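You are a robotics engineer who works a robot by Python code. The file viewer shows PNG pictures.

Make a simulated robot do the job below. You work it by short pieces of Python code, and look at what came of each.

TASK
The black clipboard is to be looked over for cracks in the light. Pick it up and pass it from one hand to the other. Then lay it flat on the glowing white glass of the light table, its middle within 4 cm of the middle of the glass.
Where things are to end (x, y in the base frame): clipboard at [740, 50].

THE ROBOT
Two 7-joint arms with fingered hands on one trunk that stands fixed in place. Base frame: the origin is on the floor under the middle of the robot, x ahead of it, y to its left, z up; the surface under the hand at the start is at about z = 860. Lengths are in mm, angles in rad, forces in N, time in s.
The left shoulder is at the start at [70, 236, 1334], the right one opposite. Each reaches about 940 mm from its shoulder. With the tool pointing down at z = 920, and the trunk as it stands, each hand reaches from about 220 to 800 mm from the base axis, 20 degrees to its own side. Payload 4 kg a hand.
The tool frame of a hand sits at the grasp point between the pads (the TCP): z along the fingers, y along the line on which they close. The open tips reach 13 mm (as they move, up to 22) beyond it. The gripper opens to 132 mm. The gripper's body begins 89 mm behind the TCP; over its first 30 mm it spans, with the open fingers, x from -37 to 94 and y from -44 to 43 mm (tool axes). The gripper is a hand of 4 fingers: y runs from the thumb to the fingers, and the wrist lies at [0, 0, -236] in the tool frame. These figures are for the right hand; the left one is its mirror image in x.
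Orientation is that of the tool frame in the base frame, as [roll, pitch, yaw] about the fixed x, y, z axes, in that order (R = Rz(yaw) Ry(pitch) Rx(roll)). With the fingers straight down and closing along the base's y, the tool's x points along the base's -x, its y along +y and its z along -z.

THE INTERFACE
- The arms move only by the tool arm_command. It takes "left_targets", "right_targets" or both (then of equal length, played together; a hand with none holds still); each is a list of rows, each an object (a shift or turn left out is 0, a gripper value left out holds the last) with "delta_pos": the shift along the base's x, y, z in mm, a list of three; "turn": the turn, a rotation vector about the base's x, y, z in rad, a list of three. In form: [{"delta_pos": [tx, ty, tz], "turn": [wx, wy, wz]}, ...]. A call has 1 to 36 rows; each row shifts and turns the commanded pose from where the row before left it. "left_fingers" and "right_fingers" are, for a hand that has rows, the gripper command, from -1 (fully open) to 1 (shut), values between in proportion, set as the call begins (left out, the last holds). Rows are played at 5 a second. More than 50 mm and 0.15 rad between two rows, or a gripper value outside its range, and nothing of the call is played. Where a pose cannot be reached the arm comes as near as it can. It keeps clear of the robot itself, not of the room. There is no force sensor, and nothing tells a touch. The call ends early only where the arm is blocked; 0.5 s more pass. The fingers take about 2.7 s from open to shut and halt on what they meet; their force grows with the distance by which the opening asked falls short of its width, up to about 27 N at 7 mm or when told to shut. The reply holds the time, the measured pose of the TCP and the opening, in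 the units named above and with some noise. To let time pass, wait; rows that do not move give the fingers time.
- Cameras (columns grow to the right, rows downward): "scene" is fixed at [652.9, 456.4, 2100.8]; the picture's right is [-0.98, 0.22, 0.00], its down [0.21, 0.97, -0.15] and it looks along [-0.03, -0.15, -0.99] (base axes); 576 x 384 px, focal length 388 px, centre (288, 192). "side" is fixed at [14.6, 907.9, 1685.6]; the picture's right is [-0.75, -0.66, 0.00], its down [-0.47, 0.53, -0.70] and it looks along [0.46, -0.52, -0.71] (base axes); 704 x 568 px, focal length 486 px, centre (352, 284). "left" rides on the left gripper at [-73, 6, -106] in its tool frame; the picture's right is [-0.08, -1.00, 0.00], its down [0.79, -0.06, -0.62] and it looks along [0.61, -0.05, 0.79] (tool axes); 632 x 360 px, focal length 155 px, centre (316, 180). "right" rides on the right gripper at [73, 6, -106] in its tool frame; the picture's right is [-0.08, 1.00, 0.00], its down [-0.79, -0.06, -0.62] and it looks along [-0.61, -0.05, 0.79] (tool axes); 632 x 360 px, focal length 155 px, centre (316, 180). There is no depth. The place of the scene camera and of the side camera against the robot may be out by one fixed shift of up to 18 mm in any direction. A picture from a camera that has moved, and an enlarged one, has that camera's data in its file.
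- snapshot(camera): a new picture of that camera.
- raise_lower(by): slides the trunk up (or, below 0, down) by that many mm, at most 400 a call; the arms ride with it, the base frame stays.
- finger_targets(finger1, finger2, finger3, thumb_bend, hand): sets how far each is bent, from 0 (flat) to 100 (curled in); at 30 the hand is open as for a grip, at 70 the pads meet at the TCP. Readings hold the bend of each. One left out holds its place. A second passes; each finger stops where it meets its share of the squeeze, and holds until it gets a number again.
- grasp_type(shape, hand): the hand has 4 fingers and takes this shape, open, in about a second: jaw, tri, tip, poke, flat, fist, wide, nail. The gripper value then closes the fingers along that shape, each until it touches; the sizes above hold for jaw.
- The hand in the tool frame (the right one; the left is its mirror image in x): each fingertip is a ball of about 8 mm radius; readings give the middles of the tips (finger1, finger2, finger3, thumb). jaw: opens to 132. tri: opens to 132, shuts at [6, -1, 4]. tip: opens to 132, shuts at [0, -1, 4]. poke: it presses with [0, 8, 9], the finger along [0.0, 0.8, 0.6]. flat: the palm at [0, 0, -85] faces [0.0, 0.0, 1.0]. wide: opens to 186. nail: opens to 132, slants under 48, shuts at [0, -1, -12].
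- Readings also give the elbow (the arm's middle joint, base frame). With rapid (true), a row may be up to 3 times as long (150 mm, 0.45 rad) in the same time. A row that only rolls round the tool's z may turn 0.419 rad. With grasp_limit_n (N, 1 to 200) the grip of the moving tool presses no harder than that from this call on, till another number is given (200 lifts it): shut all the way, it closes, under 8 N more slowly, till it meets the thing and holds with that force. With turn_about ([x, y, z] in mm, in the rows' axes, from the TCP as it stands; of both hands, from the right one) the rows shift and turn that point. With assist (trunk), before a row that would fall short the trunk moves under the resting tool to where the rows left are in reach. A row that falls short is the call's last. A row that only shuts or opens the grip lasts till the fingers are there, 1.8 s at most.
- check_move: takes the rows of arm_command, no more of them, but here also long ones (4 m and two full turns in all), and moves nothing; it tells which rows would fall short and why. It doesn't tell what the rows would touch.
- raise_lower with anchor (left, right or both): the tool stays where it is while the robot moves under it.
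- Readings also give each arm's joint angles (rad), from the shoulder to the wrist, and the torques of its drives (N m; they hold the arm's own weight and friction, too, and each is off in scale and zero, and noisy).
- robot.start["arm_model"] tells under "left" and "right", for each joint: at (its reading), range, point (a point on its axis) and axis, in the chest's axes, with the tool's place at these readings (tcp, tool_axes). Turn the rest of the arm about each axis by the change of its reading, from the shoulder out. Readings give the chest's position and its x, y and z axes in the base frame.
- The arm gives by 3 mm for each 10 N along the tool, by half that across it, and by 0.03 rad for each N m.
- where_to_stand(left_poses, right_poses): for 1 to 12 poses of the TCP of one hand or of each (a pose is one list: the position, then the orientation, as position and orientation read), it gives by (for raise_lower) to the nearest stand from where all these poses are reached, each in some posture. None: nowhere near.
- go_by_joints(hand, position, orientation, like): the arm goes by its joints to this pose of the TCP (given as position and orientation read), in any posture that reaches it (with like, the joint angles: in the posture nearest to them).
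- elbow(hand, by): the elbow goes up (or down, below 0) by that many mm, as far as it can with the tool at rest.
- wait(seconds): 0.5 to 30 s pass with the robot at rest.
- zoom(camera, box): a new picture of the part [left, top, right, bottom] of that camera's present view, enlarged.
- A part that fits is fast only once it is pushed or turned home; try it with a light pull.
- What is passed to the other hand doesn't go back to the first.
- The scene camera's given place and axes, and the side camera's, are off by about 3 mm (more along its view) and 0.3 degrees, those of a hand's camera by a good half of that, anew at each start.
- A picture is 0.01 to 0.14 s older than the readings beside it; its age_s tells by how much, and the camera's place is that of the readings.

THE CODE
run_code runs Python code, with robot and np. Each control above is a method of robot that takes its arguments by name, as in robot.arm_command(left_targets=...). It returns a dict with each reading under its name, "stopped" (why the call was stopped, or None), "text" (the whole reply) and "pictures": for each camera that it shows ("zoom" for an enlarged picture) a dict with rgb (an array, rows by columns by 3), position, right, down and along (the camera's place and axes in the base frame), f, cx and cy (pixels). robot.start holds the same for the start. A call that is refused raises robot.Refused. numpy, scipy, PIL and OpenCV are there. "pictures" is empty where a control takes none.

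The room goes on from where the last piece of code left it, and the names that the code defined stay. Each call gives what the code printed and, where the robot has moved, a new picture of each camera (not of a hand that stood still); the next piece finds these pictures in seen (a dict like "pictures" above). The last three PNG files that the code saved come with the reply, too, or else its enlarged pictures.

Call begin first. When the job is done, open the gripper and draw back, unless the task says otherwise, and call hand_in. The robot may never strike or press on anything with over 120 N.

Request:
begin()

```text
The code runs in /workdir/runs/start0.
t: 0.0
left_position: [576.9, 344.9, 1249.1]
left_orientation: [-3.14, 0.003, 3.14]
left_finger_gap: 131.8
left_shape: jaw
left_bend: [30.0, 30.0, 30.0, 30.0]
left_fingertips: [[-23.9, 74.1, 5.5], [0.2, 74.6, 4.4], [24.0, 73.3, 4.7], [-0.1, -76.2, 3.7]]
left_joint angles: [-0.709, 2.55, 0.754, 1.401, -1.463, 0.709, -2.585]
left_joint torques: [23.21, 5.54, 4.65, -3.86, -0.09, 0.08, -0.05]
left_elbow: [279.7, 412.0, 1549.6]
right_position: [539.8, -148.5, 1209.8]
right_orientation: [-3.14, 0.001, -3.141]
right_finger_gap: 131.7
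right_shape: jaw
right_bend: [30.0, 30.0, 30.0, 30.0]
right_fingertips: [[23.3, 73.8, 4.9], [0.3, 74.4, 5.7], [-23.1, 73.6, 4.6], [-0.5, -74.8, 3.8]]
right_joint angles: [2.225, 0.454, -1.951, 1.651, -1.461, 0.569, 1.115]
right_joint torques: [29.71, -0.72, 5.38, -4.81, 0.13, 0.09, -0.16]
right_elbow: [333.4, -362.3, 1522.2]
trunk travel left (down, up): [-813.0, 127.0]
chest position: [4.6, 1.0, 1334.6]
chest axes: [[1.0, 0.0004, -0.0038], [-0.0004, 1.0, -0.0006], [0.0038, 0.0006, 1.0]]
at 0 s; pictures: scene, right, left, side
```

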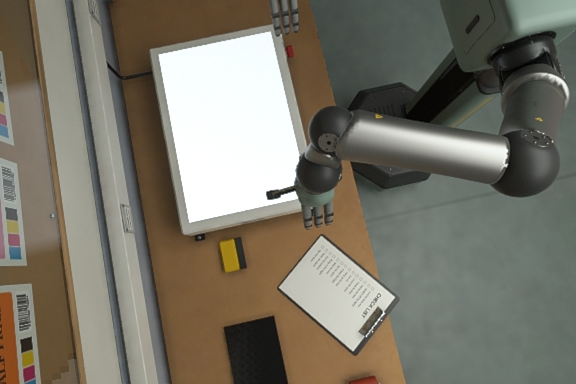

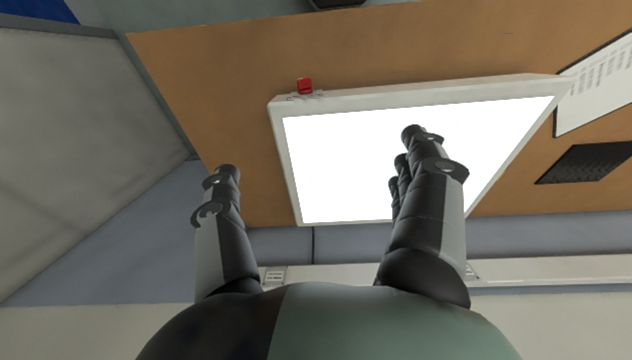

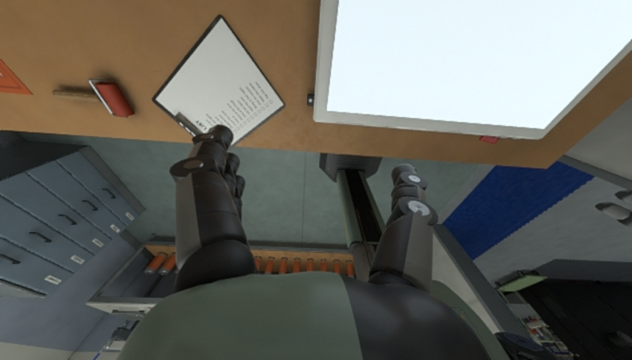

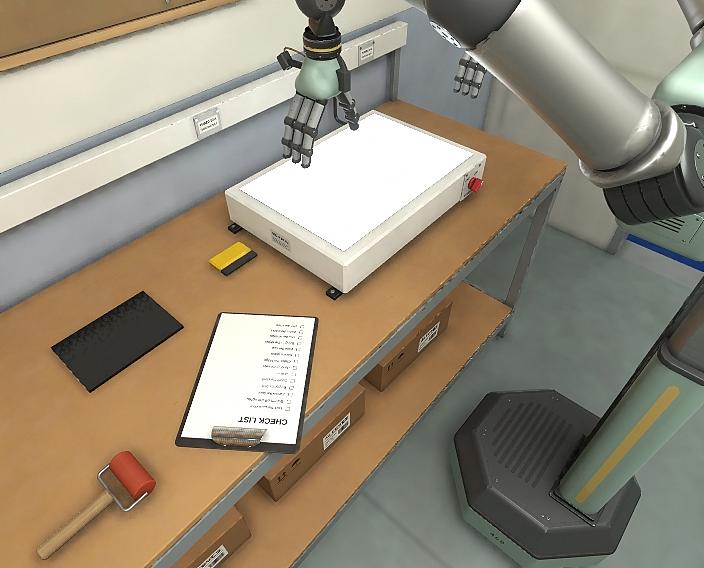

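```python
import numpy as np, json
from PIL import Image
print(robot.start.keys())
print(json.dumps(robot.start['arm_model'], default=lambda o: o.tolist() if hasattr(o,'tolist') else str(o)))
for k,v in robot.start['pictures'].items():
    print(k, {a:(b if a!='rgb' else b.shape) for a,b in v.items()})
z1=robot.zoom(camera='side', box=[150,290,350,470])
z2=robot.zoom(camera='scene', box=[260,220,420,370])
z3=robot.zoom(camera='side', box=[200,90,520,320])
for z in (z1,z2,z3):
    print({a:(b if a!='rgb' else b.shape) for a,b in z['pictures']['zoom'].items()})
```

```text
dict_keys(['stopped', 'text', 't', 'left_position', 'left_orientation', 'left_finger_gap', 'left_shape', 'left_bend', 'left_fingertips', 'left_joint angles', 'left_joint torques', 'left_elbow', 'right_position', 'right_orientation', 'right_finger_gap', 'right_shape', 'right_bend', 'right_fingertips', 'right_joint angles', 'right_joint torques', 'right_elbow', 'trunk travel left (down, up)', 'chest position', 'chest axes', 'pictures', 'arm_model'])
{"left": {"at": [-0.70808, 2.55028, 0.75433, 1.4008, -1.46206, 0.70913, -2.58413], "range": [[-1.15192, 2.96706], [-0.40143, 2.56563], [-2.56563, 2.56563], [0.03491, 2.51327], [-1.46608, 1.46608], [-2.00713, 2.00713], [-3.00197, 3.00197]], "point": [[64.9, 161.5, 0.6], [64.9, 234.7, 0.7], [120.9, 292.8, 66.6], [276.8, 410.4, 214.9], [536.2, 300.1, 215.4], [563.9, 343.4, 156.1], [564.6, 343.3, 101.1]], "axis": [[0.0, -1.0, -0.0006], [0.7621, 0.0004, -0.6474], [-0.5375, -0.5571, -0.6331], [0.2589, 0.6054, -0.7526], [-0.3939, -0.6453, -0.6546], [-0.8486, 0.5289, -0.0106], [-0.0115, 0.0017, 0.9999]], "slides": [false, false, false, false, false, false, false], "tcp": [566.6, 343.0, -80.2], "tool_axes": [[-0.9999, -0.0002, -0.0115], [-0.0002, 1.0, -0.0017], [0.0115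, -0.0017, -0.9999]]}, "right": {"at": [2.22547, 0.45379, -1.95198, 1.65038, -1.46119, 0.56985, 1.11492], "range": [[-1.15192, 2.96706], [-0.40143, 2.56563], [-2.56563, 2.56563], [0.03491, 2.51327], [-1.46608, 1.46608], [-2.00713, 2.00713], [-3.00197, 3.00197]], "point": [[64.9, -163.0, 0.4], [64.9, -236.3, 0.4], [139.0, -282.0, 57.7], [329.1, -362.5, 190.0], [490.3, -131.3, 182.3], [528.8, -149.9, 116.5], [529.1, -149.9, 61.5]], "axis": [[0.0, -1.0, -0.0006], [0.6119, 0.0005, -0.7909], [0.7109, -0.4387, 0.5498], [-0.439, 0.3339, 0.8341], [0.7523, -0.371, 0.5445], [0.4402, 0.8979, 0.0035], [0.0069, 0.0005, -1.0]], "slides": [false, false, false, false, false, false, false], "tcp": [530.4, -149.8, -119.9], "tool_axes": [[-1.0, 0.0, -0.0069], [0.0, 1.0, 0.0005], [0.0069, 0.0005, -1.0]]}}
scene {'position': array([ 652.9,  456.4, 2100.8]), 'right': array([-0.9766,  0.2153,  0.    ]), 'down': array([ 0.2129,  0.9657, -0.1487]), 'along': array([-0.032 , -0.1452, -0.9889]), 'f': 387.7, 'cx': 288.0, 'cy': 192.0, 'age_s': 0.023, 'rgb': (384, 576, 3)}
right {'position': array([ 466.7, -142.9, 1315.2]), 'right': array([ 7.66e-02,  9.97e-01, -1.00e-04]), 'down': array([ 0.7846, -0.0603,  0.617 ]), 'along': array([ 0.6152, -0.0473, -0.7869]), 'f': 155.1, 'cx': 316.0, 'cy': 180.0, 'age_s': 0.037, 'rgb': (360, 632, 3)}
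left {'position': array([ 649.2,  350.1, 1353.7]), 'right': array([ 0.0792, -0.9968,  0.0019]), 'down': array([-0.7865, -0.0613,  0.6145]), 'along': array([-0.6126, -0.0502, -0.7888]), 'f': 155.1, 'cx': 316.0, 'cy': 180.0, 'age_s': 0.033, 'rgb': (360, 632, 3)}
side {'position': array([  14.6,  907.9, 1685.6]), 'right': array([-0.749 , -0.6626,  0.    ]), 'down': array([-0.4732,  0.5349, -0.7   ]), 'along': array([ 0.4638, -0.5243, -0.7141]), 'f': 486.4, 'cx': 352.0, 'cy': 284.0, 'age_s': 0.024, 'rgb': (568, 704, 3)}
{'position': array([  14.6,  907.9, 1685.6]), 'right': array([-0.749 , -0.6626,  0.    ]), 'down': array([-0.4732,  0.5349, -0.7   ]), 'along': array([ 0.4638, -0.5243, -0.7141]), 'f': 1534.9, 'cx': 673.9, 'cy': -18.9, 'age_s': 0.024, 'rgb': (568, 704, 3)}
{'position': array([ 652.9,  456.4, 2100.8]), 'right': array([-0.9766,  0.2153,  0.    ]), 'down': array([ 0.2129,  0.9657, -0.1487]), 'along': array([-0.032 , -0.1452, -0.9889]), 'f': 992.4, 'cx': 154.9, 'cy': -71.7, 'age_s': 0.023, 'rgb': (384, 576, 3)}
{'position': array([  14.6,  907.9, 1685.6]), 'right': array([-0.749 , -0.6626,  0.    ]), 'down': array([-0.4732,  0.5349, -0.7   ]), 'along': array([ 0.4638, -0.5243, -0.7141]), 'f': 1070.1, 'cx': 334.4, 'cy': 457.8, 'age_s': 0.024, 'rgb': (568, 704, 3)}
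at 0 s; pictures: 002_zoom.png, 003_zoom.png, 004_zoom.png
```

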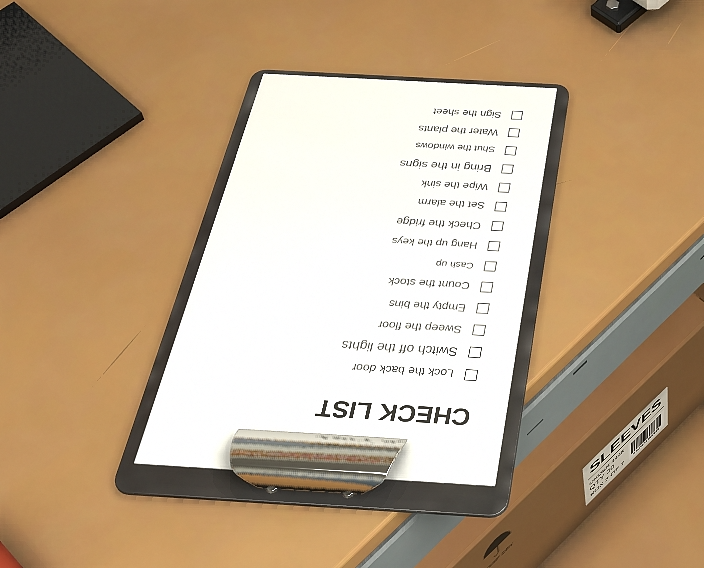

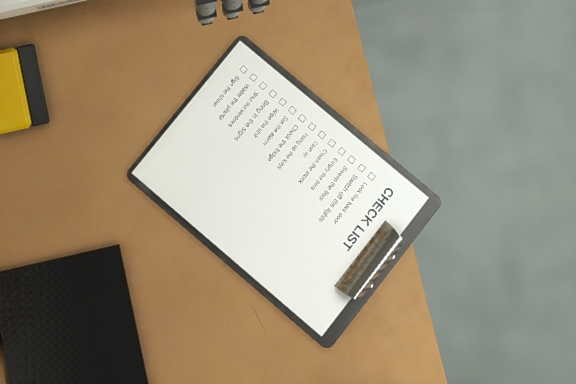

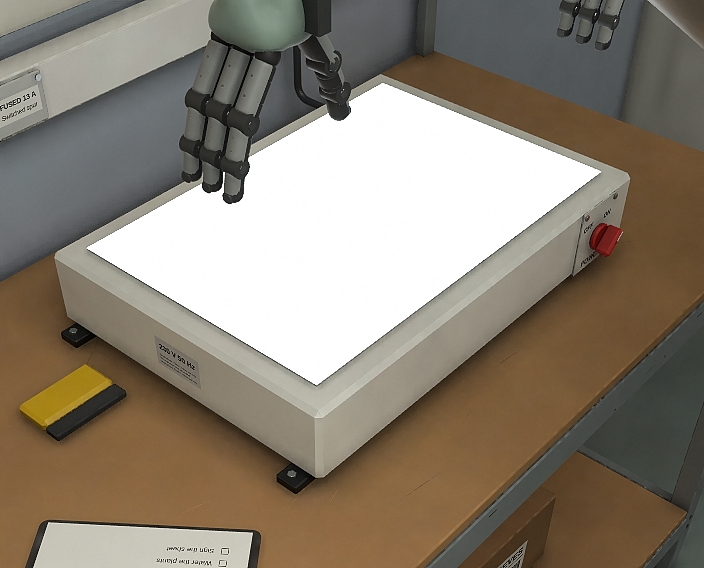

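```python
def ray(c,u,v):
    d=np.array(c['along'])+np.array(c['right'])*(u-c['cx'])/c['f']+np.array(c['down'])*(v-c['cy'])/c['f']
    return np.array(c['position'],float), d/np.linalg.norm(d)
def onz(c,u,v,z):
    p,d=ray(c,u,v); return p+d*(z-p[2])/d[2]
def tri(*obs):
    A=np.zeros((3,3));b=np.zeros(3);rs=[]
    for c,u,v in obs:
        p,d=ray(c,u,v);M=np.eye(3)-np.outer(d,d);A+=M;b+=M@p;rs.append((p,M))
    X=np.linalg.solve(A,b)
    return X.round(1),[round(float(np.linalg.norm(M@(X-p))),1) for p,M in rs]
def proj(c,X):
    d=np.array(X,float)-c['position'];z=d@c['along']
    return np.array([c['cx']+c['f']*(d@c['right'])/z,c['cy']+c['f']*(d@c['down'])/z])
np.set_printoptions(suppress=True,precision=3,linewidth=160)
Z1=z1['pictures']['zoom'];Z2=z2['pictures']['zoom'];Z3=z3['pictures']['zoom']
P0=robot.start['pictures']
# paper corners
print('paper')
for a,b in [((263,73),(133,174)),((557,88),(242,40)),((495,486),(428,198)),((134,463),(321,336))]:
    print(tri((Z1,*a),(Z2,*b)), onz(Z1,*a,864),onz(Z2,*b,864))
print('board')
for a,b in [((254,69),(125,174)),((570,86),(243,33)),((509,518),(444,201)),((112,494),(327,351))]:
    print(tri((Z1,*a),(Z2,*b)))
print('glass')
for a,b,l,r in [((86,248),(189,223),None,None),((317,385),(302,200),(327,111),(555,96)),((601,172),(272,32),(543,129),(283,117)),((383,83),(158,54),None,(303,222))]:
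    print(tri((Z3,*a),(P0['scene'],*b)))
    if l: print('  L',tri((Z3,*a),(P0['scene'],*b),(P0['left'],*l),(P0['right'],*r)), tri((P0['left'],*l),(P0['right'],*r)))
print('edge')
for uv in [(352,0),(447,384)]: print(onz(Z2,*uv,860))
for uv in [(704,226),(345,568)]: print(onz(Z1,*uv,860))
for uv in [(0,130),(546,167)]: print(onz(P0['left'],*uv,860))
for uv in [(220,14),(286,105),(152,98)]: print(onz(P0['left'],*uv,864))
```

```text
paper
(array([704.5, 564.9, 864.6]), [1.3, 1.3]) [705.754 565.689 864.   ] [703.859 563.882 864.   ]
(array([538.8, 436.3, 864.3]), [1.9, 1.9]) [540.061 437.697 864.   ] [537.6   434.743 864.   ]
(array([360.3, 670. , 859. ]), [0.8, 0.8]) [358.637 672.027 864.   ] [361.045 668.47  864.   ]
(array([525.8, 797.7, 859.3]), [1.4, 1.4]) [523.721 799.43  864.   ] [525.695 795.129 864.   ]
board
(array([714.8, 564.2, 860.7]), [2.5, 2.5])
(array([535.1, 427.7, 861.7]), [1.5, 1.5])
(array([341.6, 677.7, 857. ]), [0.5, 0.5])
(array([522.3, 816.8, 854.6]), [1.0, 1.0])
glass
(array([918. , 318.6, 971.6]), [1.1, 1.1])
(array([574.8, 314.3, 957.1]), [8.7, 8.7])
  L (array([564.9, 319.5, 972. ]), [5.4, 16.7, 8.4, 4.7]) (array([558.9, 316.6, 977. ]), [0.9, 0.9])
(array([ 557.1, -212.7,  976.5]), [0.9, 0.9])
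  L (array([ 558.1, -217.3,  974.9]), [2.3, 3.1, 1.9, 2.6]) (array([ 558.2, -219.7,  975.7]), [0.2, 0.2])
(array([ 917.8, -218.3,  974.2]), [0.8, 0.8])
edge
[391.519 415.851 860.   ]
[392.708 880.817 860.   ]
[388.126 456.055 860.   ]
[387.438 758.391 860.   ]
[ 389.877 1346.917  860.   ]
[ 396.168 -547.846  860.   ]
[710.14  564.016 864.   ]
[537.584 427.747 864.   ]
[526.07  804.914 864.   ]
at 0 s; pictures: none, as the robot has not moved
```

```python
from scipy.spatial.transform import Rotation as Rot, Slerp
S=dict(robot.start)
def upd(r):
    for k,v in r.items():
        if k not in('pictures','text'): S[k]=v
    if r.get('stopped'): print('STOPPED:',r['stopped'])
    return r
def pose(h): return np.array(S[h+'_position'],float), Rot.from_euler('xyz',S[h+'_orientation'])
def show(h):
    p,R=pose(h);M=R.as_matrix()
    print(h,'p',p,'z',M[:,2],'y',M[:,1],'gap',S[h+'_finger_gap'],'bend',S[h+'_bend'])
    print('   q',S[h+'_joint angles'],'tau',S[h+'_joint torques'],'elbow',S[h+'_elbow'],'chest',S['chest position'])
def mkR(z,y):
    z=np.array(z,float);z/=np.linalg.norm(z);y=np.array(y,float);y-=z*(y@z);y/=np.linalg.norm(y)
    return Rot.from_matrix(np.c_[np.cross(y,z),y,z])
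r=upd(robot.arm_command(left_targets=[{}]*15,left_fingers=0.9))
print(r['text'])
z=robot.zoom(camera='side',box=[250,40,390,190])
z=robot.zoom(camera='left',box=[170,90,470,330])
```

```text
t: 6.4
left_position: [574.3, 343.8, 1249.5]
left_orientation: [-3.14, 0.003, 3.14]
left_finger_gap: 6.8
left_shape: jaw
left_bend: [68.0, 68.0, 68.0, 68.0]
left_fingertips: [[-22.9, 10.8, 5.2], [-0.8, 10.8, 5.2], [22.7, 11.9, 5.0], [-0.4, -13.4, 3.4]]
left_joint angles: [-0.703, 2.55, 0.754, 1.405, -1.464, 0.71, -2.583]
left_joint torques: [23.34, 5.99, 4.46, -4.16, -0.2, 0.16, -0.09]
left_elbow: [279.9, 412.8, 1549.6]
right_position: [540.0, -148.5, 1210.3]
right_orientation: [-3.139, -0.001, -3.141]
right_finger_gap: 131.7
right_shape: jaw
right_bend: [30.0, 30.0, 30.0, 30.0]
right_fingertips: [[23.3, 73.8, 4.9], [0.3, 74.4, 5.7], [-23.1, 73.6, 4.6], [-0.5, -74.8, 3.8]]
right_joint angles: [2.225, 0.452, -1.953, 1.648, -1.463, 0.572, 1.112]
right_joint torques: [28.55, -1.01, 6.14, -4.77, 0.17, 0.16, -0.19]
right_elbow: [333.4, -362.3, 1522.2]
left joints allow a turn about the tool's z of: [0.349, -5.585]
trunk travel left (down, up): [-813.0, 127.0]
chest position: [4.5, 1.0, 1334.6]
chest axes: [[1.0, 0.0, -0.0038], [0.0, 1.0, -0.0006], [0.0038, 0.0006, 1.0]]
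at 6 s; pictures: scene, left, side, 006_zoom.png, 007_zoom.png
```

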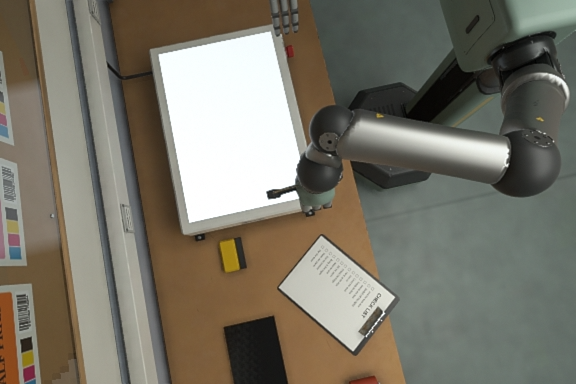

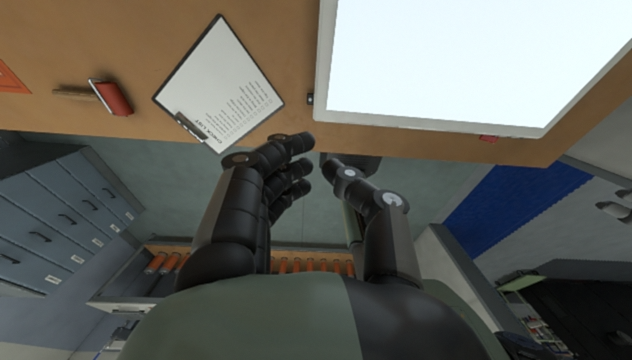

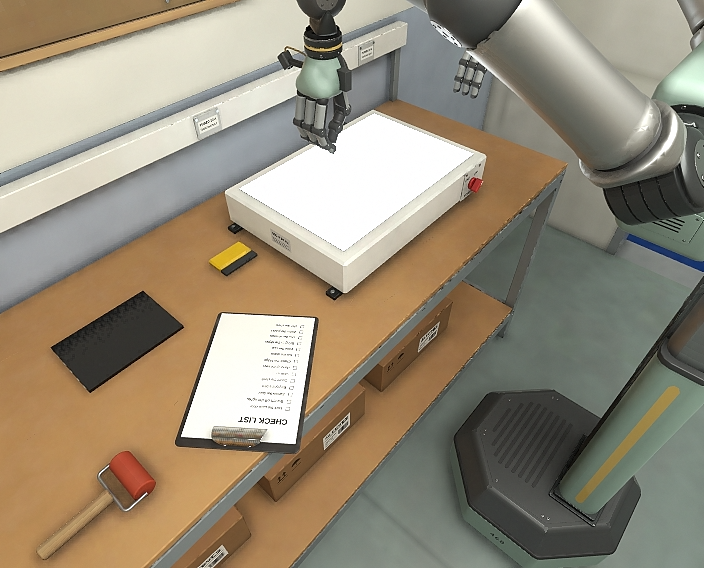

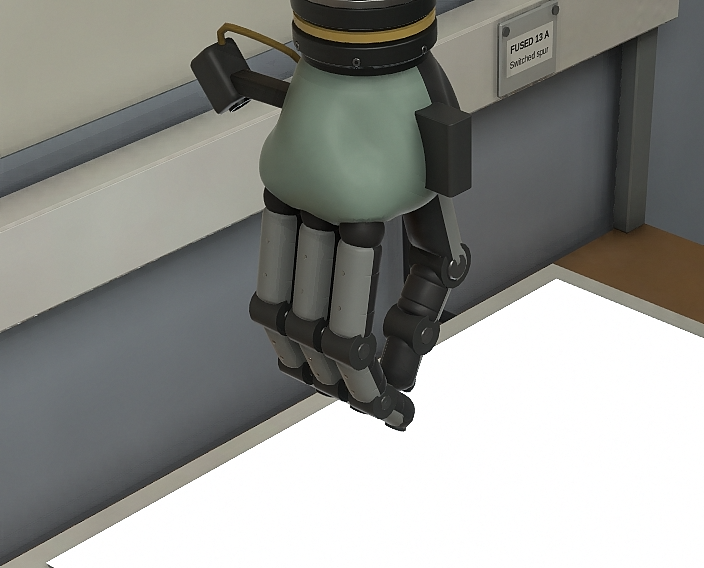

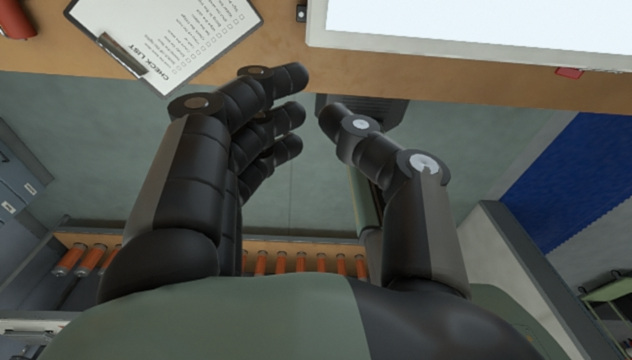

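```python
from scipy.optimize import least_squares
AM=robot.start['arm_model']
def fk(h,q,cz=1334.6,allp=False):
    m=AM[h];R=np.eye(3);t=np.zeros(3);pts=[];axs=[]
    for i in range(7):
        a=np.array(m['axis'][i]);a=a/np.linalg.norm(a);p=np.array(m['point'][i])
        pts.append(R@p+t);axs.append(R@a)
        Ri=Rot.from_rotvec(a*(q[i]-m['at'][i])).as_matrix()
        t=R@(p-Ri@p)+t;R=R@Ri
    off=np.array([4.6,1,cz])
    P=R@np.array(m['tcp'])+t+off;M=R@np.array(m['tool_axes']).T
    if allp: return P,M,np.array(pts)+off,np.array(axs)
    return P,M
print(fk('left',S['left_joint angles']))
rng=np.random.default_rng(0)
def ik(h,p,R,cz,q0,w=0.3):
    rg=np.array(AM[h]['range']);mid=rg.mean(1);hw=(rg[:,1]-rg[:,0])/2
    Rm=R.as_matrix()
    def f(q):
        P,M=fk(h,q,cz)
        return np.r_[(P-p)/5,Rot.from_matrix(M@Rm.T).as_rotvec()*50,w*((q-mid)/hw)**3]
    s=least_squares(f,np.clip(q0,rg[:,0]+1e-3,rg[:,1]-1e-3),bounds=(rg[:,0],rg[:,1]),max_nfev=60)
    e=np.linalg.norm(s.fun[:6]);mar=np.min(np.minimum(s.x-rg[:,0],rg[:,1]-s.x))
    return s.x,e,mar
def iks(h,p,R,cz,n=8):
    rg=np.array(AM[h]['range']);out=[]
    for i in range(n):
        q,e,mar=ik(h,np.array(p,float),R,cz,rng.uniform(rg[:,0],rg[:,1]))
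        if e<0.3 and not any(np.abs(q-o[0]).max()<0.4 for o in out): out.append((q,mar,fk(h,q,cz,True)[2][3]))
    return sorted(out,key=lambda o:-o[1])
import time;t0=time.time()
for name,h,p,R in [('Lgrasp fingers up','left',[372,640,862],mkR([1,0,0],[0,0,1])),
                   ('Lhand','left',[430,45,1100],mkR([0,-1,0],[0,0,1])),
                   ('Rhand','right',[430,-45,1100],mkR([0,1,0],[0,0,1])),
                   ('Rplace','right',[518,50,978],mkR([1,0,0],[0,0,1]))]:
    for cz in (1334,1150):
        print(name,cz)
        for o in iks(h,p,R,cz,6): print('   ',o[0].round(2),round(o[1],2),o[2].round(0))
print(time.time()-t0)
```

```text
(array([ 570.054,  343.689, 1256.032]), array([[-1.   ,  0.   ,  0.012],
       [ 0.   ,  1.   , -0.001],
       [-0.012, -0.001, -1.   ]]))
Lgrasp fingers up 1334
    [-0.46  0.49  0.74  1.06 -0.72  0.81  0.18] 0.7 [ -40.  417. 1057.]
    [-0.59  0.79 -0.05  1.07  0.7   0.82  1.22] 0.56 [ -41.  480. 1112.]
Lgrasp fingers up 1150
    [ 1.9   2.3  -2.54  1.73  0.48  0.54  1.19] 0.02 [-128.  507. 1055.]
Lhand 1334
    [ 0.41  0.99 -0.75  1.99 -0.53  0.66  0.8 ] 0.52 [ 173.  515. 1154.]
Lhand 1150
    [ 0.56  1.   -0.41  2.22 -0.63  0.57  1.28] 0.29 [199. 521. 998.]
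    [ 0.96  1.22 -1.01  2.23 -0.22  0.6   1.38] 0.28 [ 197.  553. 1083.]
Rhand 1334
    [ 0.51  1.05 -0.92  2.   -0.4   0.68  0.85] 0.51 [ 182. -524. 1175.]
Rhand 1150
    [-0.83  2.15  0.39  2.22  0.65  0.57  1.59] 0.3 [ 237. -519. 1265.]
    [ 0.56  1.   -0.41  2.22 -0.63  0.57  1.28] 0.29 [ 199. -521.  998.]
Rplace 1334
    [-0.12 -0.07 -0.99  1.66  0.97  0.06 -0.15] 0.33 [  47. -186.  990.]
Rplace 1150
    [-0.04 -0.2  -1.06  2.09  1.09 -0.21 -0.66] 0.2 [  73. -139.  815.]
7.714687347412109
at 6 s; pictures: none, as the robot has not moved
```

```python
def mkrows(p0,R0,p1,R1,step=35,rstep=0.11,n=None):
    d=np.array(p1,float)-p0;w=(R1*R0.inv()).as_rotvec()
    if n is None: n=max(1,int(np.ceil(max(np.linalg.norm(d)/step,np.linalg.norm(w)/rstep))))
    return [{'delta_pos':(d/n).tolist(),'turn':(w/n).tolist()} for i in range(n)]
def move(h,p=None,R=None,step=35,rstep=0.11,n=None,quiet=False,**kw):
    p0,R0=pose(h)
    if p is None:p=p0
    if R is None:R=R0
    rows=mkrows(p0,R0,p,R,step,rstep,n)
    for i in range(0,len(rows),36):
        r=upd(robot.arm_command(**{h+'_targets':rows[i:i+36]},**kw))
        if r.get('stopped'):break
    p2,R2=pose(h)
    if not quiet: print('err',(p2-np.array(p)).round(1),(R2*R.inv()).as_rotvec().round(3));show(h)
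    return r
def rel(h,d=(0,0,0),w=(0,0,0),n=1,**kw):
    rows=[{'delta_pos':(np.array(d,float)/n).tolist(),'turn':(np.array(w,float)/n).tolist()} for i in range(n)]
    return upd(robot.arm_command(**{h+'_targets':rows},**kw))
def chk(h,wps):
    p0,R0=pose(h);rows=[]
    for p,R in wps:
        rows+=mkrows(p0,R0,p,R,n=1);p0,R0=np.array(p,float),R
    print(robot.check_move(**{h+'_targets':rows})['text'])
L=np.array([-0.611,0.791,0]);W=np.array([0.791,0.611,0])
Rd=mkR([0,0,-1],L)
pc=np.array([528,622,0])+25*W
chk('left',[(pc+[0,0,1100],Rd),(pc+[0,0,872],Rd),([445,640,872],mkR([0,0,-1],[0,1,0]))])
r=move('left',pc+[0,0,1100],Rd,left_fingers=-1)
r=move('left',pc+[0,0,930],Rd)
```

```text
left hand would fall short: row 2, 3 (row 2: joint 1 at its end (1 is at the shoulder); short by 80.0 mm and 0.0 rad; another posture of the arm reaches the last pose; with assist the robot looks for a place from which the rows are in reach)
left fingertips at the last pose, as now bent (base frame): [[468.0, 651.0, 867.0], [445.0, 651.0, 867.0], [422.0, 651.0, 867.0], [445.0, 627.0, 869.0]]
err [-0.1  0.3  2.5] [-0.004  0.004 -0.001]
left p [ 547.7  637.6 1102.5] z [-0.004 -0.004 -1.   ] y [-0.61   0.792 -0.001] gap 131.1 bend [30.0, 30.0, 30.0, 30.0]
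   q [-0.929, 2.323, 0.281, 0.953, -1.143, 0.789, -2.459] tau [23.33, 9.64, 2.78, -4.44, -0.22, 0.0, 0.0] elbow [283.5, 479.8, 1457.6] chest [5.7, 2.8, 1334.3]
err [ 2.2 -2.4 18.2] [ 0.003 -0.005  0.005]
left p [550.  634.9 948.2] z [ 0.005  0.003 -1.   ] y [-0.615  0.788 -0.001] gap 131.2 bend [30.0, 30.0, 30.0, 30.0]
   q [-1.14, 2.433, -0.133, 1.091, -0.208, 0.787, -1.761] tau [22.87, 6.58, 0.24, -5.57, -0.11, 0.18, -0.03] elbow [320.8, 463.7, 1414.7] chest [5.1, 2.0, 1331.9]
at 12 s; pictures: scene, left, side
```

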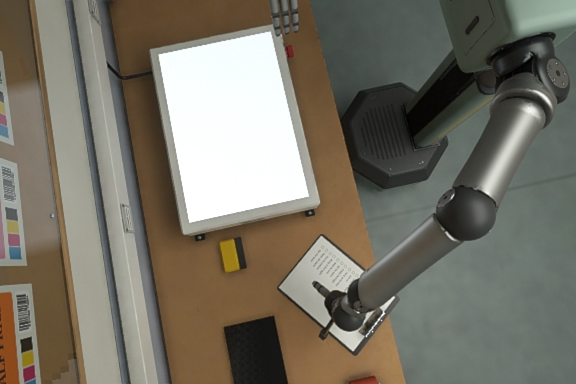

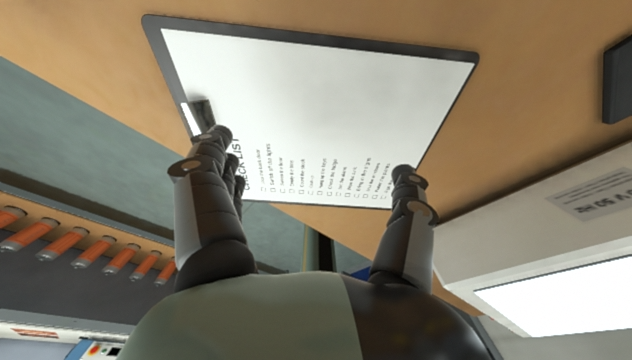

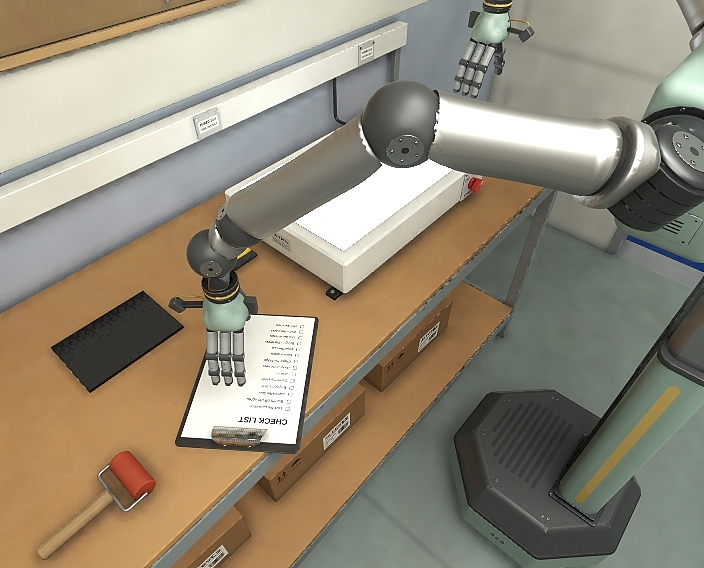

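```python
r=move('left',[500,600,1120],Rd)
for name,p,R in [('hi',[500,600,1120],Rd),('press',pc+[0,0,874],Rd),('end',[445,640,874],mkR([0,0,-1],[0,1,0]))]:
    print(name)
    for o in iks('left',p,R,1334,10): print('   ',o[0].round(2),round(o[1],2),o[2].round(0))
```

```text
err [-1.5  1.5  1.5] [ 0.002 -0.001 -0.001]
left p [ 498.5  601.5 1121.5] z [ 0.001  0.002 -1.   ] y [-0.61   0.792  0.001] gap 131.2 bend [30.0, 30.0, 30.0, 30.0]
   q [-0.543, 2.405, -0.148, 1.438, -0.763, 0.782, -2.08] tau [18.29, 12.86, 2.97, -5.16, -0.01, 0.02, -0.01] elbow [228.8, 470.1, 1535.0] chest [4.3, 1.2, 1332.8]
hi
    [-0.6   2.33 -0.    1.37 -0.94  0.74 -2.19] 0.23 [ 229.  487. 1516.]
press
    [ 0.79  0.46  0.41  0.68  0.85 -1.57  0.78] 0.43 [ 308.  400. 1141.]
    [ 0.8   0.69  0.38  0.49 -1.07 -1.41  2.54] 0.39 [ 278.  465. 1175.]
    [ 1.45  0.82 -2.28  0.58 -1.    0.58 -2.52] 0.29 [ 319.  474. 1285.]
    [ 1.45  0.57  2.38  0.53  1.05  0.56 -0.64] 0.19 [ 345.  442. 1279.]
end
    [ 1.54  0.39  2.1   1.15  1.08  0.18 -1.59] 0.38 [ 381.  392. 1311.]
    [ 0.36  0.37  0.73  1.32  0.07 -1.83  0.7 ] 0.17 [ 203.  382. 1047.]
    [-1.14  2.25 -0.12  1.31 -0.26  0.52 -2.58] 0.02 [ 278.  508. 1398.]
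at 14 s; pictures: scene, left, side
```

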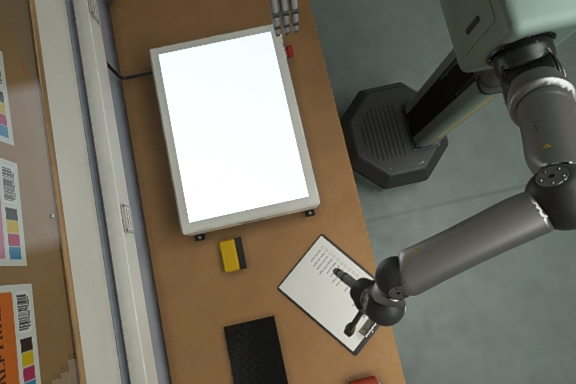

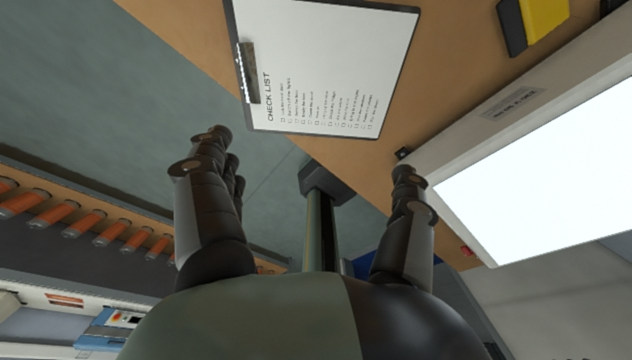

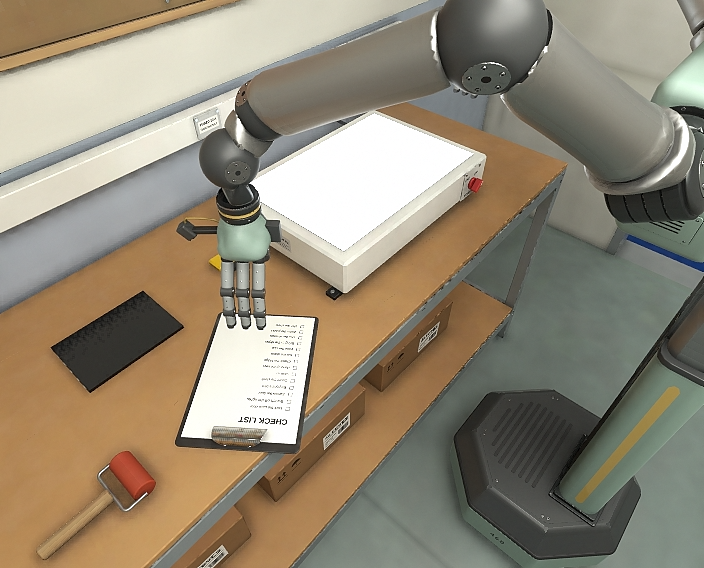

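```python
r=upd(robot.raise_lower(by=-130));show('left');show('right')
chk('left',[(pc+[0,0,930],Rd),(pc+[0,0,868],Rd),([445,640,868],mkR([0,0,-1],[0,1,0]))])
r=move('left',pc+[0,0,900],Rd,step=25)
z=robot.zoom(camera='side',box=[150,290,350,470])
```

```text
left p [499.4 599.2 991.6] z [-0.  0. -1.] y [-0.61   0.792  0.001] gap 131.2 bend [30.0, 30.0, 30.0, 30.0]
   q [-0.55, 2.4, -0.14, 1.435, -0.77, 0.778, -2.084] tau [18.42, 12.59, 3.0, -5.15, 0.0, 0.05, -0.03] elbow [227.4, 472.2, 1408.3] chest [3.2, 1.5, 1204.5]
right p [ 539.7 -147.6 1080.4] z [-0.001 -0.003 -1.   ] y [-0.001  1.    -0.003] gap 131.7 bend [30.0, 30.0, 30.0, 30.0]
   q [2.222, 0.454, -1.953, 1.648, -1.459, 0.567, 1.114] tau [28.81, -0.49, 5.42, -4.68, 0.24, 0.07, -0.13] elbow [335.6, -360.0, 1395.2] chest [3.2, 1.5, 1204.5]
every row is in reach
left fingertips at the last pose, as now bent (base frame): [[468.0, 715.0, 862.0], [445.0, 715.0, 862.0], [422.0, 715.0, 862.0], [445.0, 565.0, 864.0]]
err [-2.1  1.5 -0.1] [-0.001 -0.002 -0.002]
left p [545.7 638.8 899.9] z [ 0.002 -0.001 -1.   ] y [-0.61   0.793 -0.003] gap 131.2 bend [30.0, 30.0, 30.0, 30.0]
   q [-0.958, 2.382, -0.023, 1.108, -0.592, 0.834, -2.049] tau [23.13, 8.87, 1.29, -5.06, -0.19, 0.02, -0.03] elbow [293.9, 476.8, 1327.0] chest [4.7, 1.3, 1206.2]
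at 18 s; pictures: scene, right, left, side, 018_zoom.png
```

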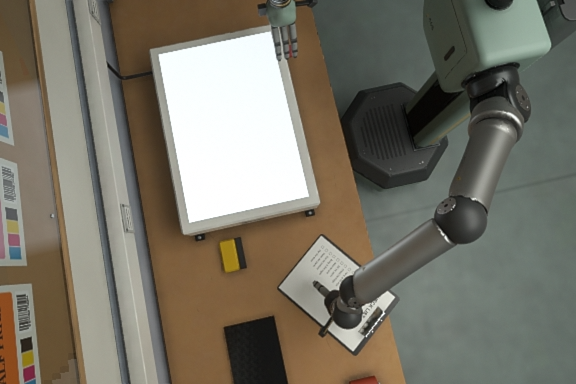

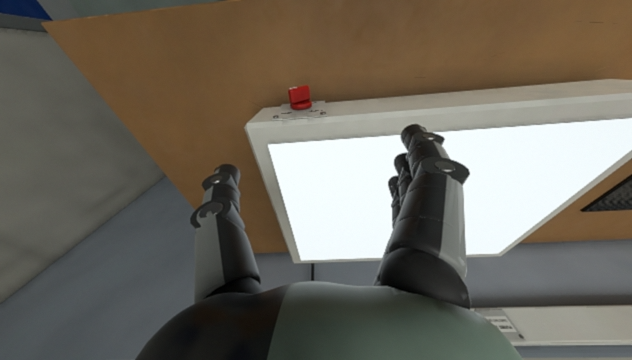

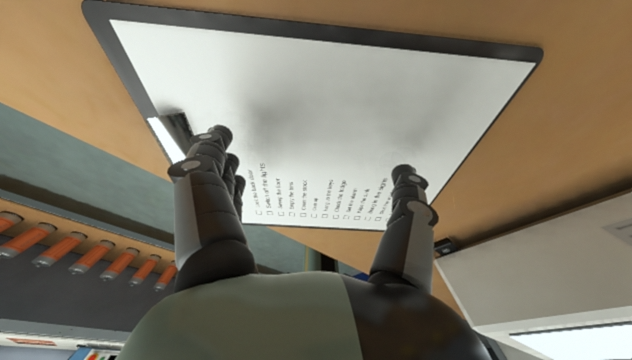

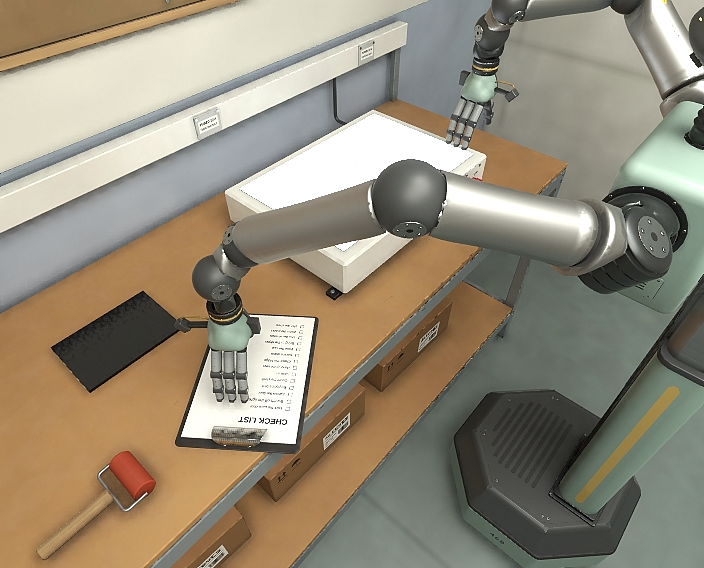

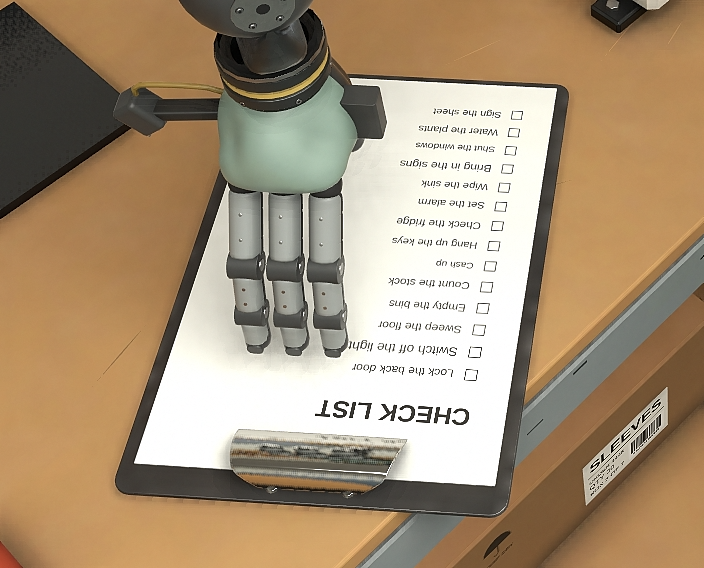

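```python
def jac(h):
    P,M,pts,axs=fk(h,S[h+'_joint angles'],S['chest position'][2],True)
    return np.array([np.cross(a,(P-p)/1000) for a,p in zip(axs,pts)]),axs
def fz(h,tau0):
    J,_=jac(h);d=np.array(S[h+'_joint torques'])-tau0
    w=1/np.array([.6,.5,.3,.2,.1,.1,.1])
    j=J[:,2]*w
    return float(-(j@(d*w))/(j@j))
rel('left',(0,0,-15),n=3);show('left')
tau0=np.array(S['left_joint torques']);zc=S['left_position'][2]
print(jac('left')[0][:,2])
for i in range(9):
    rel('left',(0,0,-2),n=1);zc-=2
    f=fz('left',tau0)
    print(round(zc,1),S['left_position'],round(f,1),S['left_joint torques'],S['left_bend'],S['left_finger_gap'])
    if f>6:break
```

```text
left p [547.5 638.1 884.9] z [ 0.002 -0.001 -1.   ] y [-0.61   0.793 -0.002] gap 131.2 bend [30.0, 30.0, 30.0, 30.0]
   q [-0.997, 2.375, -0.007, 1.098, -0.569, 0.819, -2.035] tau [23.07, 8.51, 1.52, -5.18, -0.03, 0.01, -0.05] elbow [297.3, 475.2, 1314.1] chest [4.8, 1.4, 1206.2]
[ 0.475  0.219  0.087 -0.273  0.002 -0.001  0.   ]
882.9 [548.7, 638.2, 882.5] -0.8 [22.67, 8.53, 1.5, -5.57, -0.01, 0.01, -0.07] [30.0, 30.0, 30.0, 30.0] 131.2
880.9 [546.7, 639.5, 879.3] 0.1 [23.33, 8.31, 1.17, -5.17, -0.21, 0.03, -0.02] [30.0, 30.0, 30.0, 30.0] 131.2
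878.9 [547.3, 638.5, 877.1] -0.1 [22.83, 8.11, 1.43, -5.35, -0.05, 0.01, -0.04] [30.0, 30.0, 30.0, 30.0] 131.2
876.9 [547.7, 638.8, 876.3] 0.5 [22.13, 8.49, 1.34, -5.21, -0.07, 0.05, -0.02] [30.0, 30.0, 30.0, 30.0] 131.2
874.9 [547.8, 638.8, 875.8] 2.4 [20.47, 8.28, 1.45, -4.77, 0.07, -0.04, -0.02] [30.0, 30.0, 30.0, 30.0] 131.2
872.9 [547.1, 638.6, 876.9] 4.4 [19.31, 7.68, 1.14, -4.29, 0.23, -0.02, -0.03] [29.0, 29.0, 30.0, 30.0] 131.6
870.9 [547.3, 638.6, 876.5] 6.4 [17.74, 7.08, 1.23, -3.83, 0.48, -0.09, -0.06] [29.0, 29.0, 30.0, 30.0] 131.6
at 22 s; pictures: scene, left, side
```

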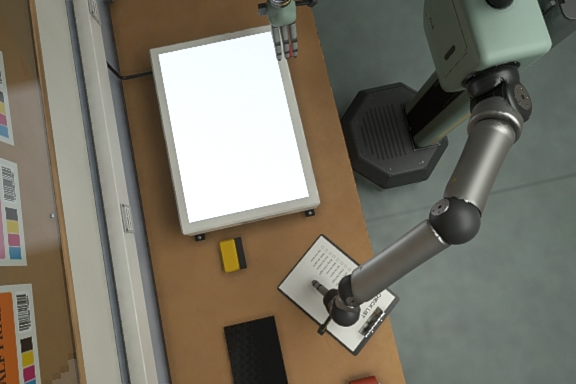

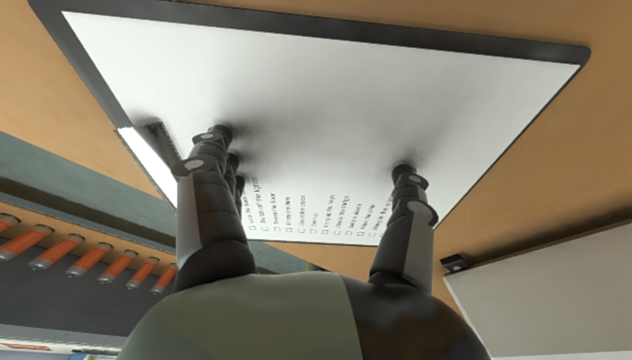

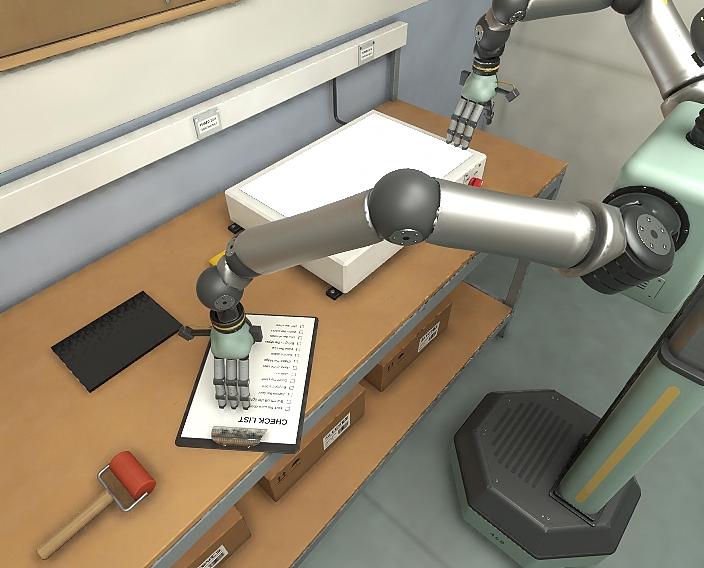

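```python
rel('left',(0,0,-2),n=1)
r=rel('left',(-35,0,0),(0,0,-0.33),n=12);show('left');print(fz('left',tau0))
```

```text
left p [516.2 637.9 875.8] z [ 0.005  0.004 -1.   ] y [-0.322  0.947  0.003] gap 130.9 bend [29.0, 30.0, 29.0, 30.0]
   q [-0.904, 2.351, -0.108, 1.244, -0.496, 0.738, -2.321] tau [12.42, 6.09, -1.37, -1.68, -1.2, 0.22, -0.11] elbow [276.9, 484.3, 1328.2] chest [3.3, -0.9, 1205.4]
16.066334760503537
at 26 s; pictures: scene, left, side
```

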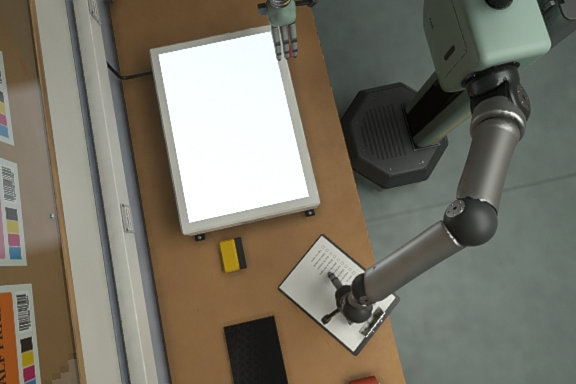

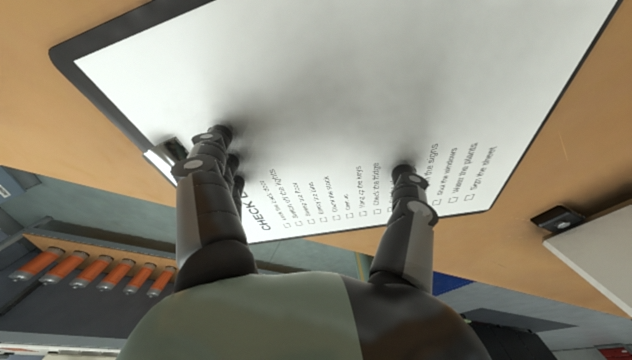

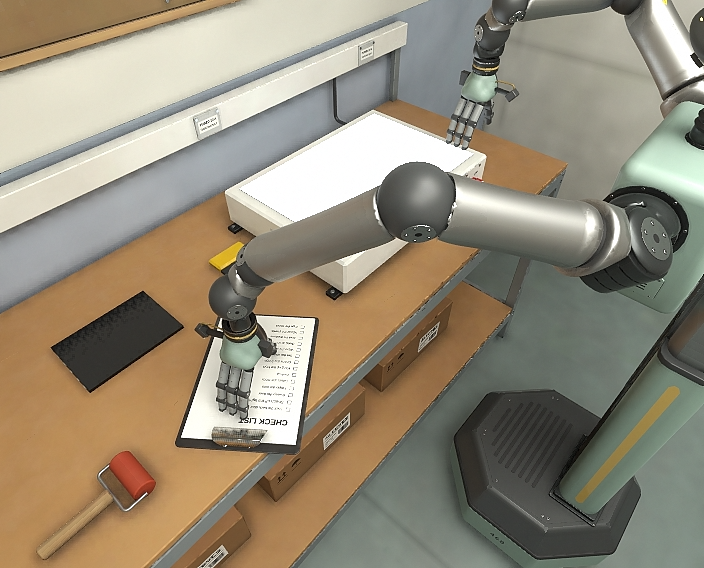

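```python
t1=np.array(S['left_joint torques'])
rel('left',(0,0,16),n=3);show('left')
J,ax=jac('left');d=t1-np.array(S['left_joint torques'])
print('force on hand',np.linalg.lstsq(J,-d,rcond=None)[0])
r=move('left',[600,600,1040],mkR([0,0,-1],[-0.48,0.877,0]))
for uv in [(274,316),(224,326),(246,267),(222,273),(241,237),(310,216),(201,239)]: print(uv,onz(P0['scene'],*uv,862))
zl=robot.zoom(camera='left',box=[150,0,480,200])
```

```text
left p [514.4 637.7 882.7] z [-0.003  0.002 -1.   ] y [-0.324  0.946  0.003] gap 131.8 bend [30.0, 30.0, 30.0, 30.0]
   q [-0.876, 2.356, -0.126, 1.257, -0.506, 0.752, -2.327] tau [20.56, 10.87, 1.69, -5.31, -0.16, 0.17, -0.02] elbow [275.8, 486.1, 1338.4] chest [5.3, 1.6, 1204.6]
force on hand [ 2.056 -2.204 16.116]
err [-4.  -0.1  1.6] [-0.004 -0.002 -0.002]
left p [ 596.   599.9 1041.6] z [ 0.002 -0.004 -1.   ] y [-0.478  0.878 -0.005] gap 131.9 bend [30.0, 30.0, 30.0, 26.0]
   q [-0.934, 2.555, 0.091, 0.815, -1.052, 1.098, -2.512] tau [24.89, 8.54, 0.51, -6.1, -0.02, 0.17, -0.01] elbow [322.5, 424.8, 1350.6] chest [4.5, 0.5, 1202.5]
(274, 316) [738.189 642.723 862.   ]
(224, 326) [894.395 638.633 862.   ]
(246, 267) [792.866 478.664 862.   ]
(222, 273) [869.978 480.578 862.   ]
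(241, 237) [789.691 383.497 862.   ]
(310, 216) [560.76  365.544 862.   ]
(201, 239) [914.899 362.353 862.   ]
at 29 s; pictures: scene, left, side, 034_zoom.png
```

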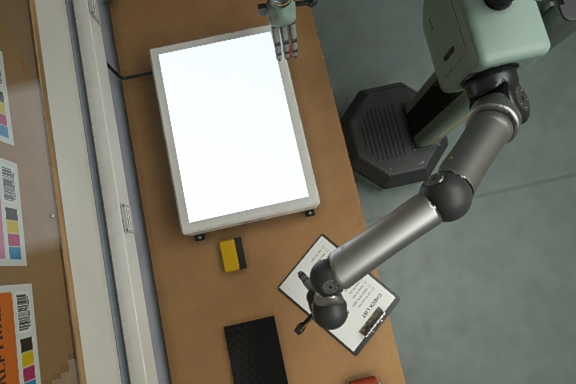

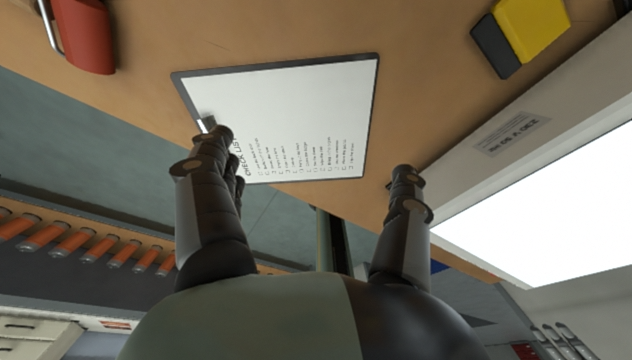

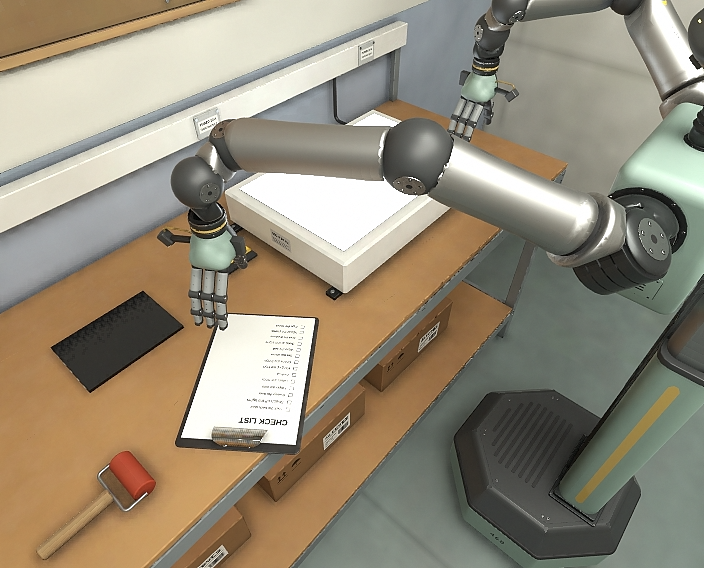

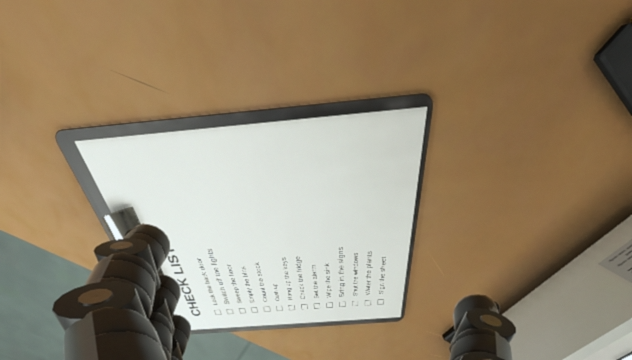

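```python
ZL=zl['pictures']['zoom']
for uv in [(75,141),(427,107),(402,316)]: print('paper',onz(ZL,*uv,863.5))
for uv in [(53,131),(434,92),(404,320)]: print('board',onz(ZL,*uv,863.5))
print(S['left_fingertips'])
def Rz(a): return Rot.from_rotvec([0,0,a])
def axes(th): return np.array([np.cos(th),np.sin(th),0]),np.array([-np.sin(th),np.cos(th),0])
def pushpose(c,th,rl,off,z):
    # thumb at rl along the long axis, ball centres 'off' from the far edge
    Wv,Lv=axes(th)
    R=Rz(th-np.arctan2(23,150))*mkR([0,0,-1],[0,1,0])
    thumb=np.array([c[0],c[1],0])+Wv*(113+off)+Lv*rl
    p=thumb-R.apply([0,-76,0]);p[2]=z
    return p,R
c0=np.array([528,622]);th0=0.657
a=pushpose(c0,th0,-130,22,930);b=pushpose(c0,th0,-130,22,870)
print(a[0]);chk('left',[a,b,pushpose([465,602],0,-130,6,872)])
```

```text
paper [526.618 799.23  863.5  ]
paper [705.845 566.317 863.5  ]
paper [542.008 437.133 863.5  ]
board [524.537 815.191 863.5  ]
board [715.355 568.656 863.5  ]
board [538.74  430.549 863.5  ]
[[-23.0, 74.1, 4.4], [0.4, 73.9, 5.1], [23.1, 73.6, 4.8], [0.2, -76.0, 4.1]]
[677.534 668.032 930.   ]
left hand would fall short: row 1, 2, 3 (row 1: joint 2 at its end (1 is at the shoulder); short by 150.0 mm and 0.0 rad; another posture of the arm reaches the last pose; with assist the robot looks for a place from which the rows are in reach)
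left fingertips at the last pose, as now bent (base frame): [[633.0, 617.0, 866.0], [610.0, 621.0, 866.0], [587.0, 624.0, 866.0], [587.0, 473.0, 867.0]]
at 29 s; pictures: scene, side
```

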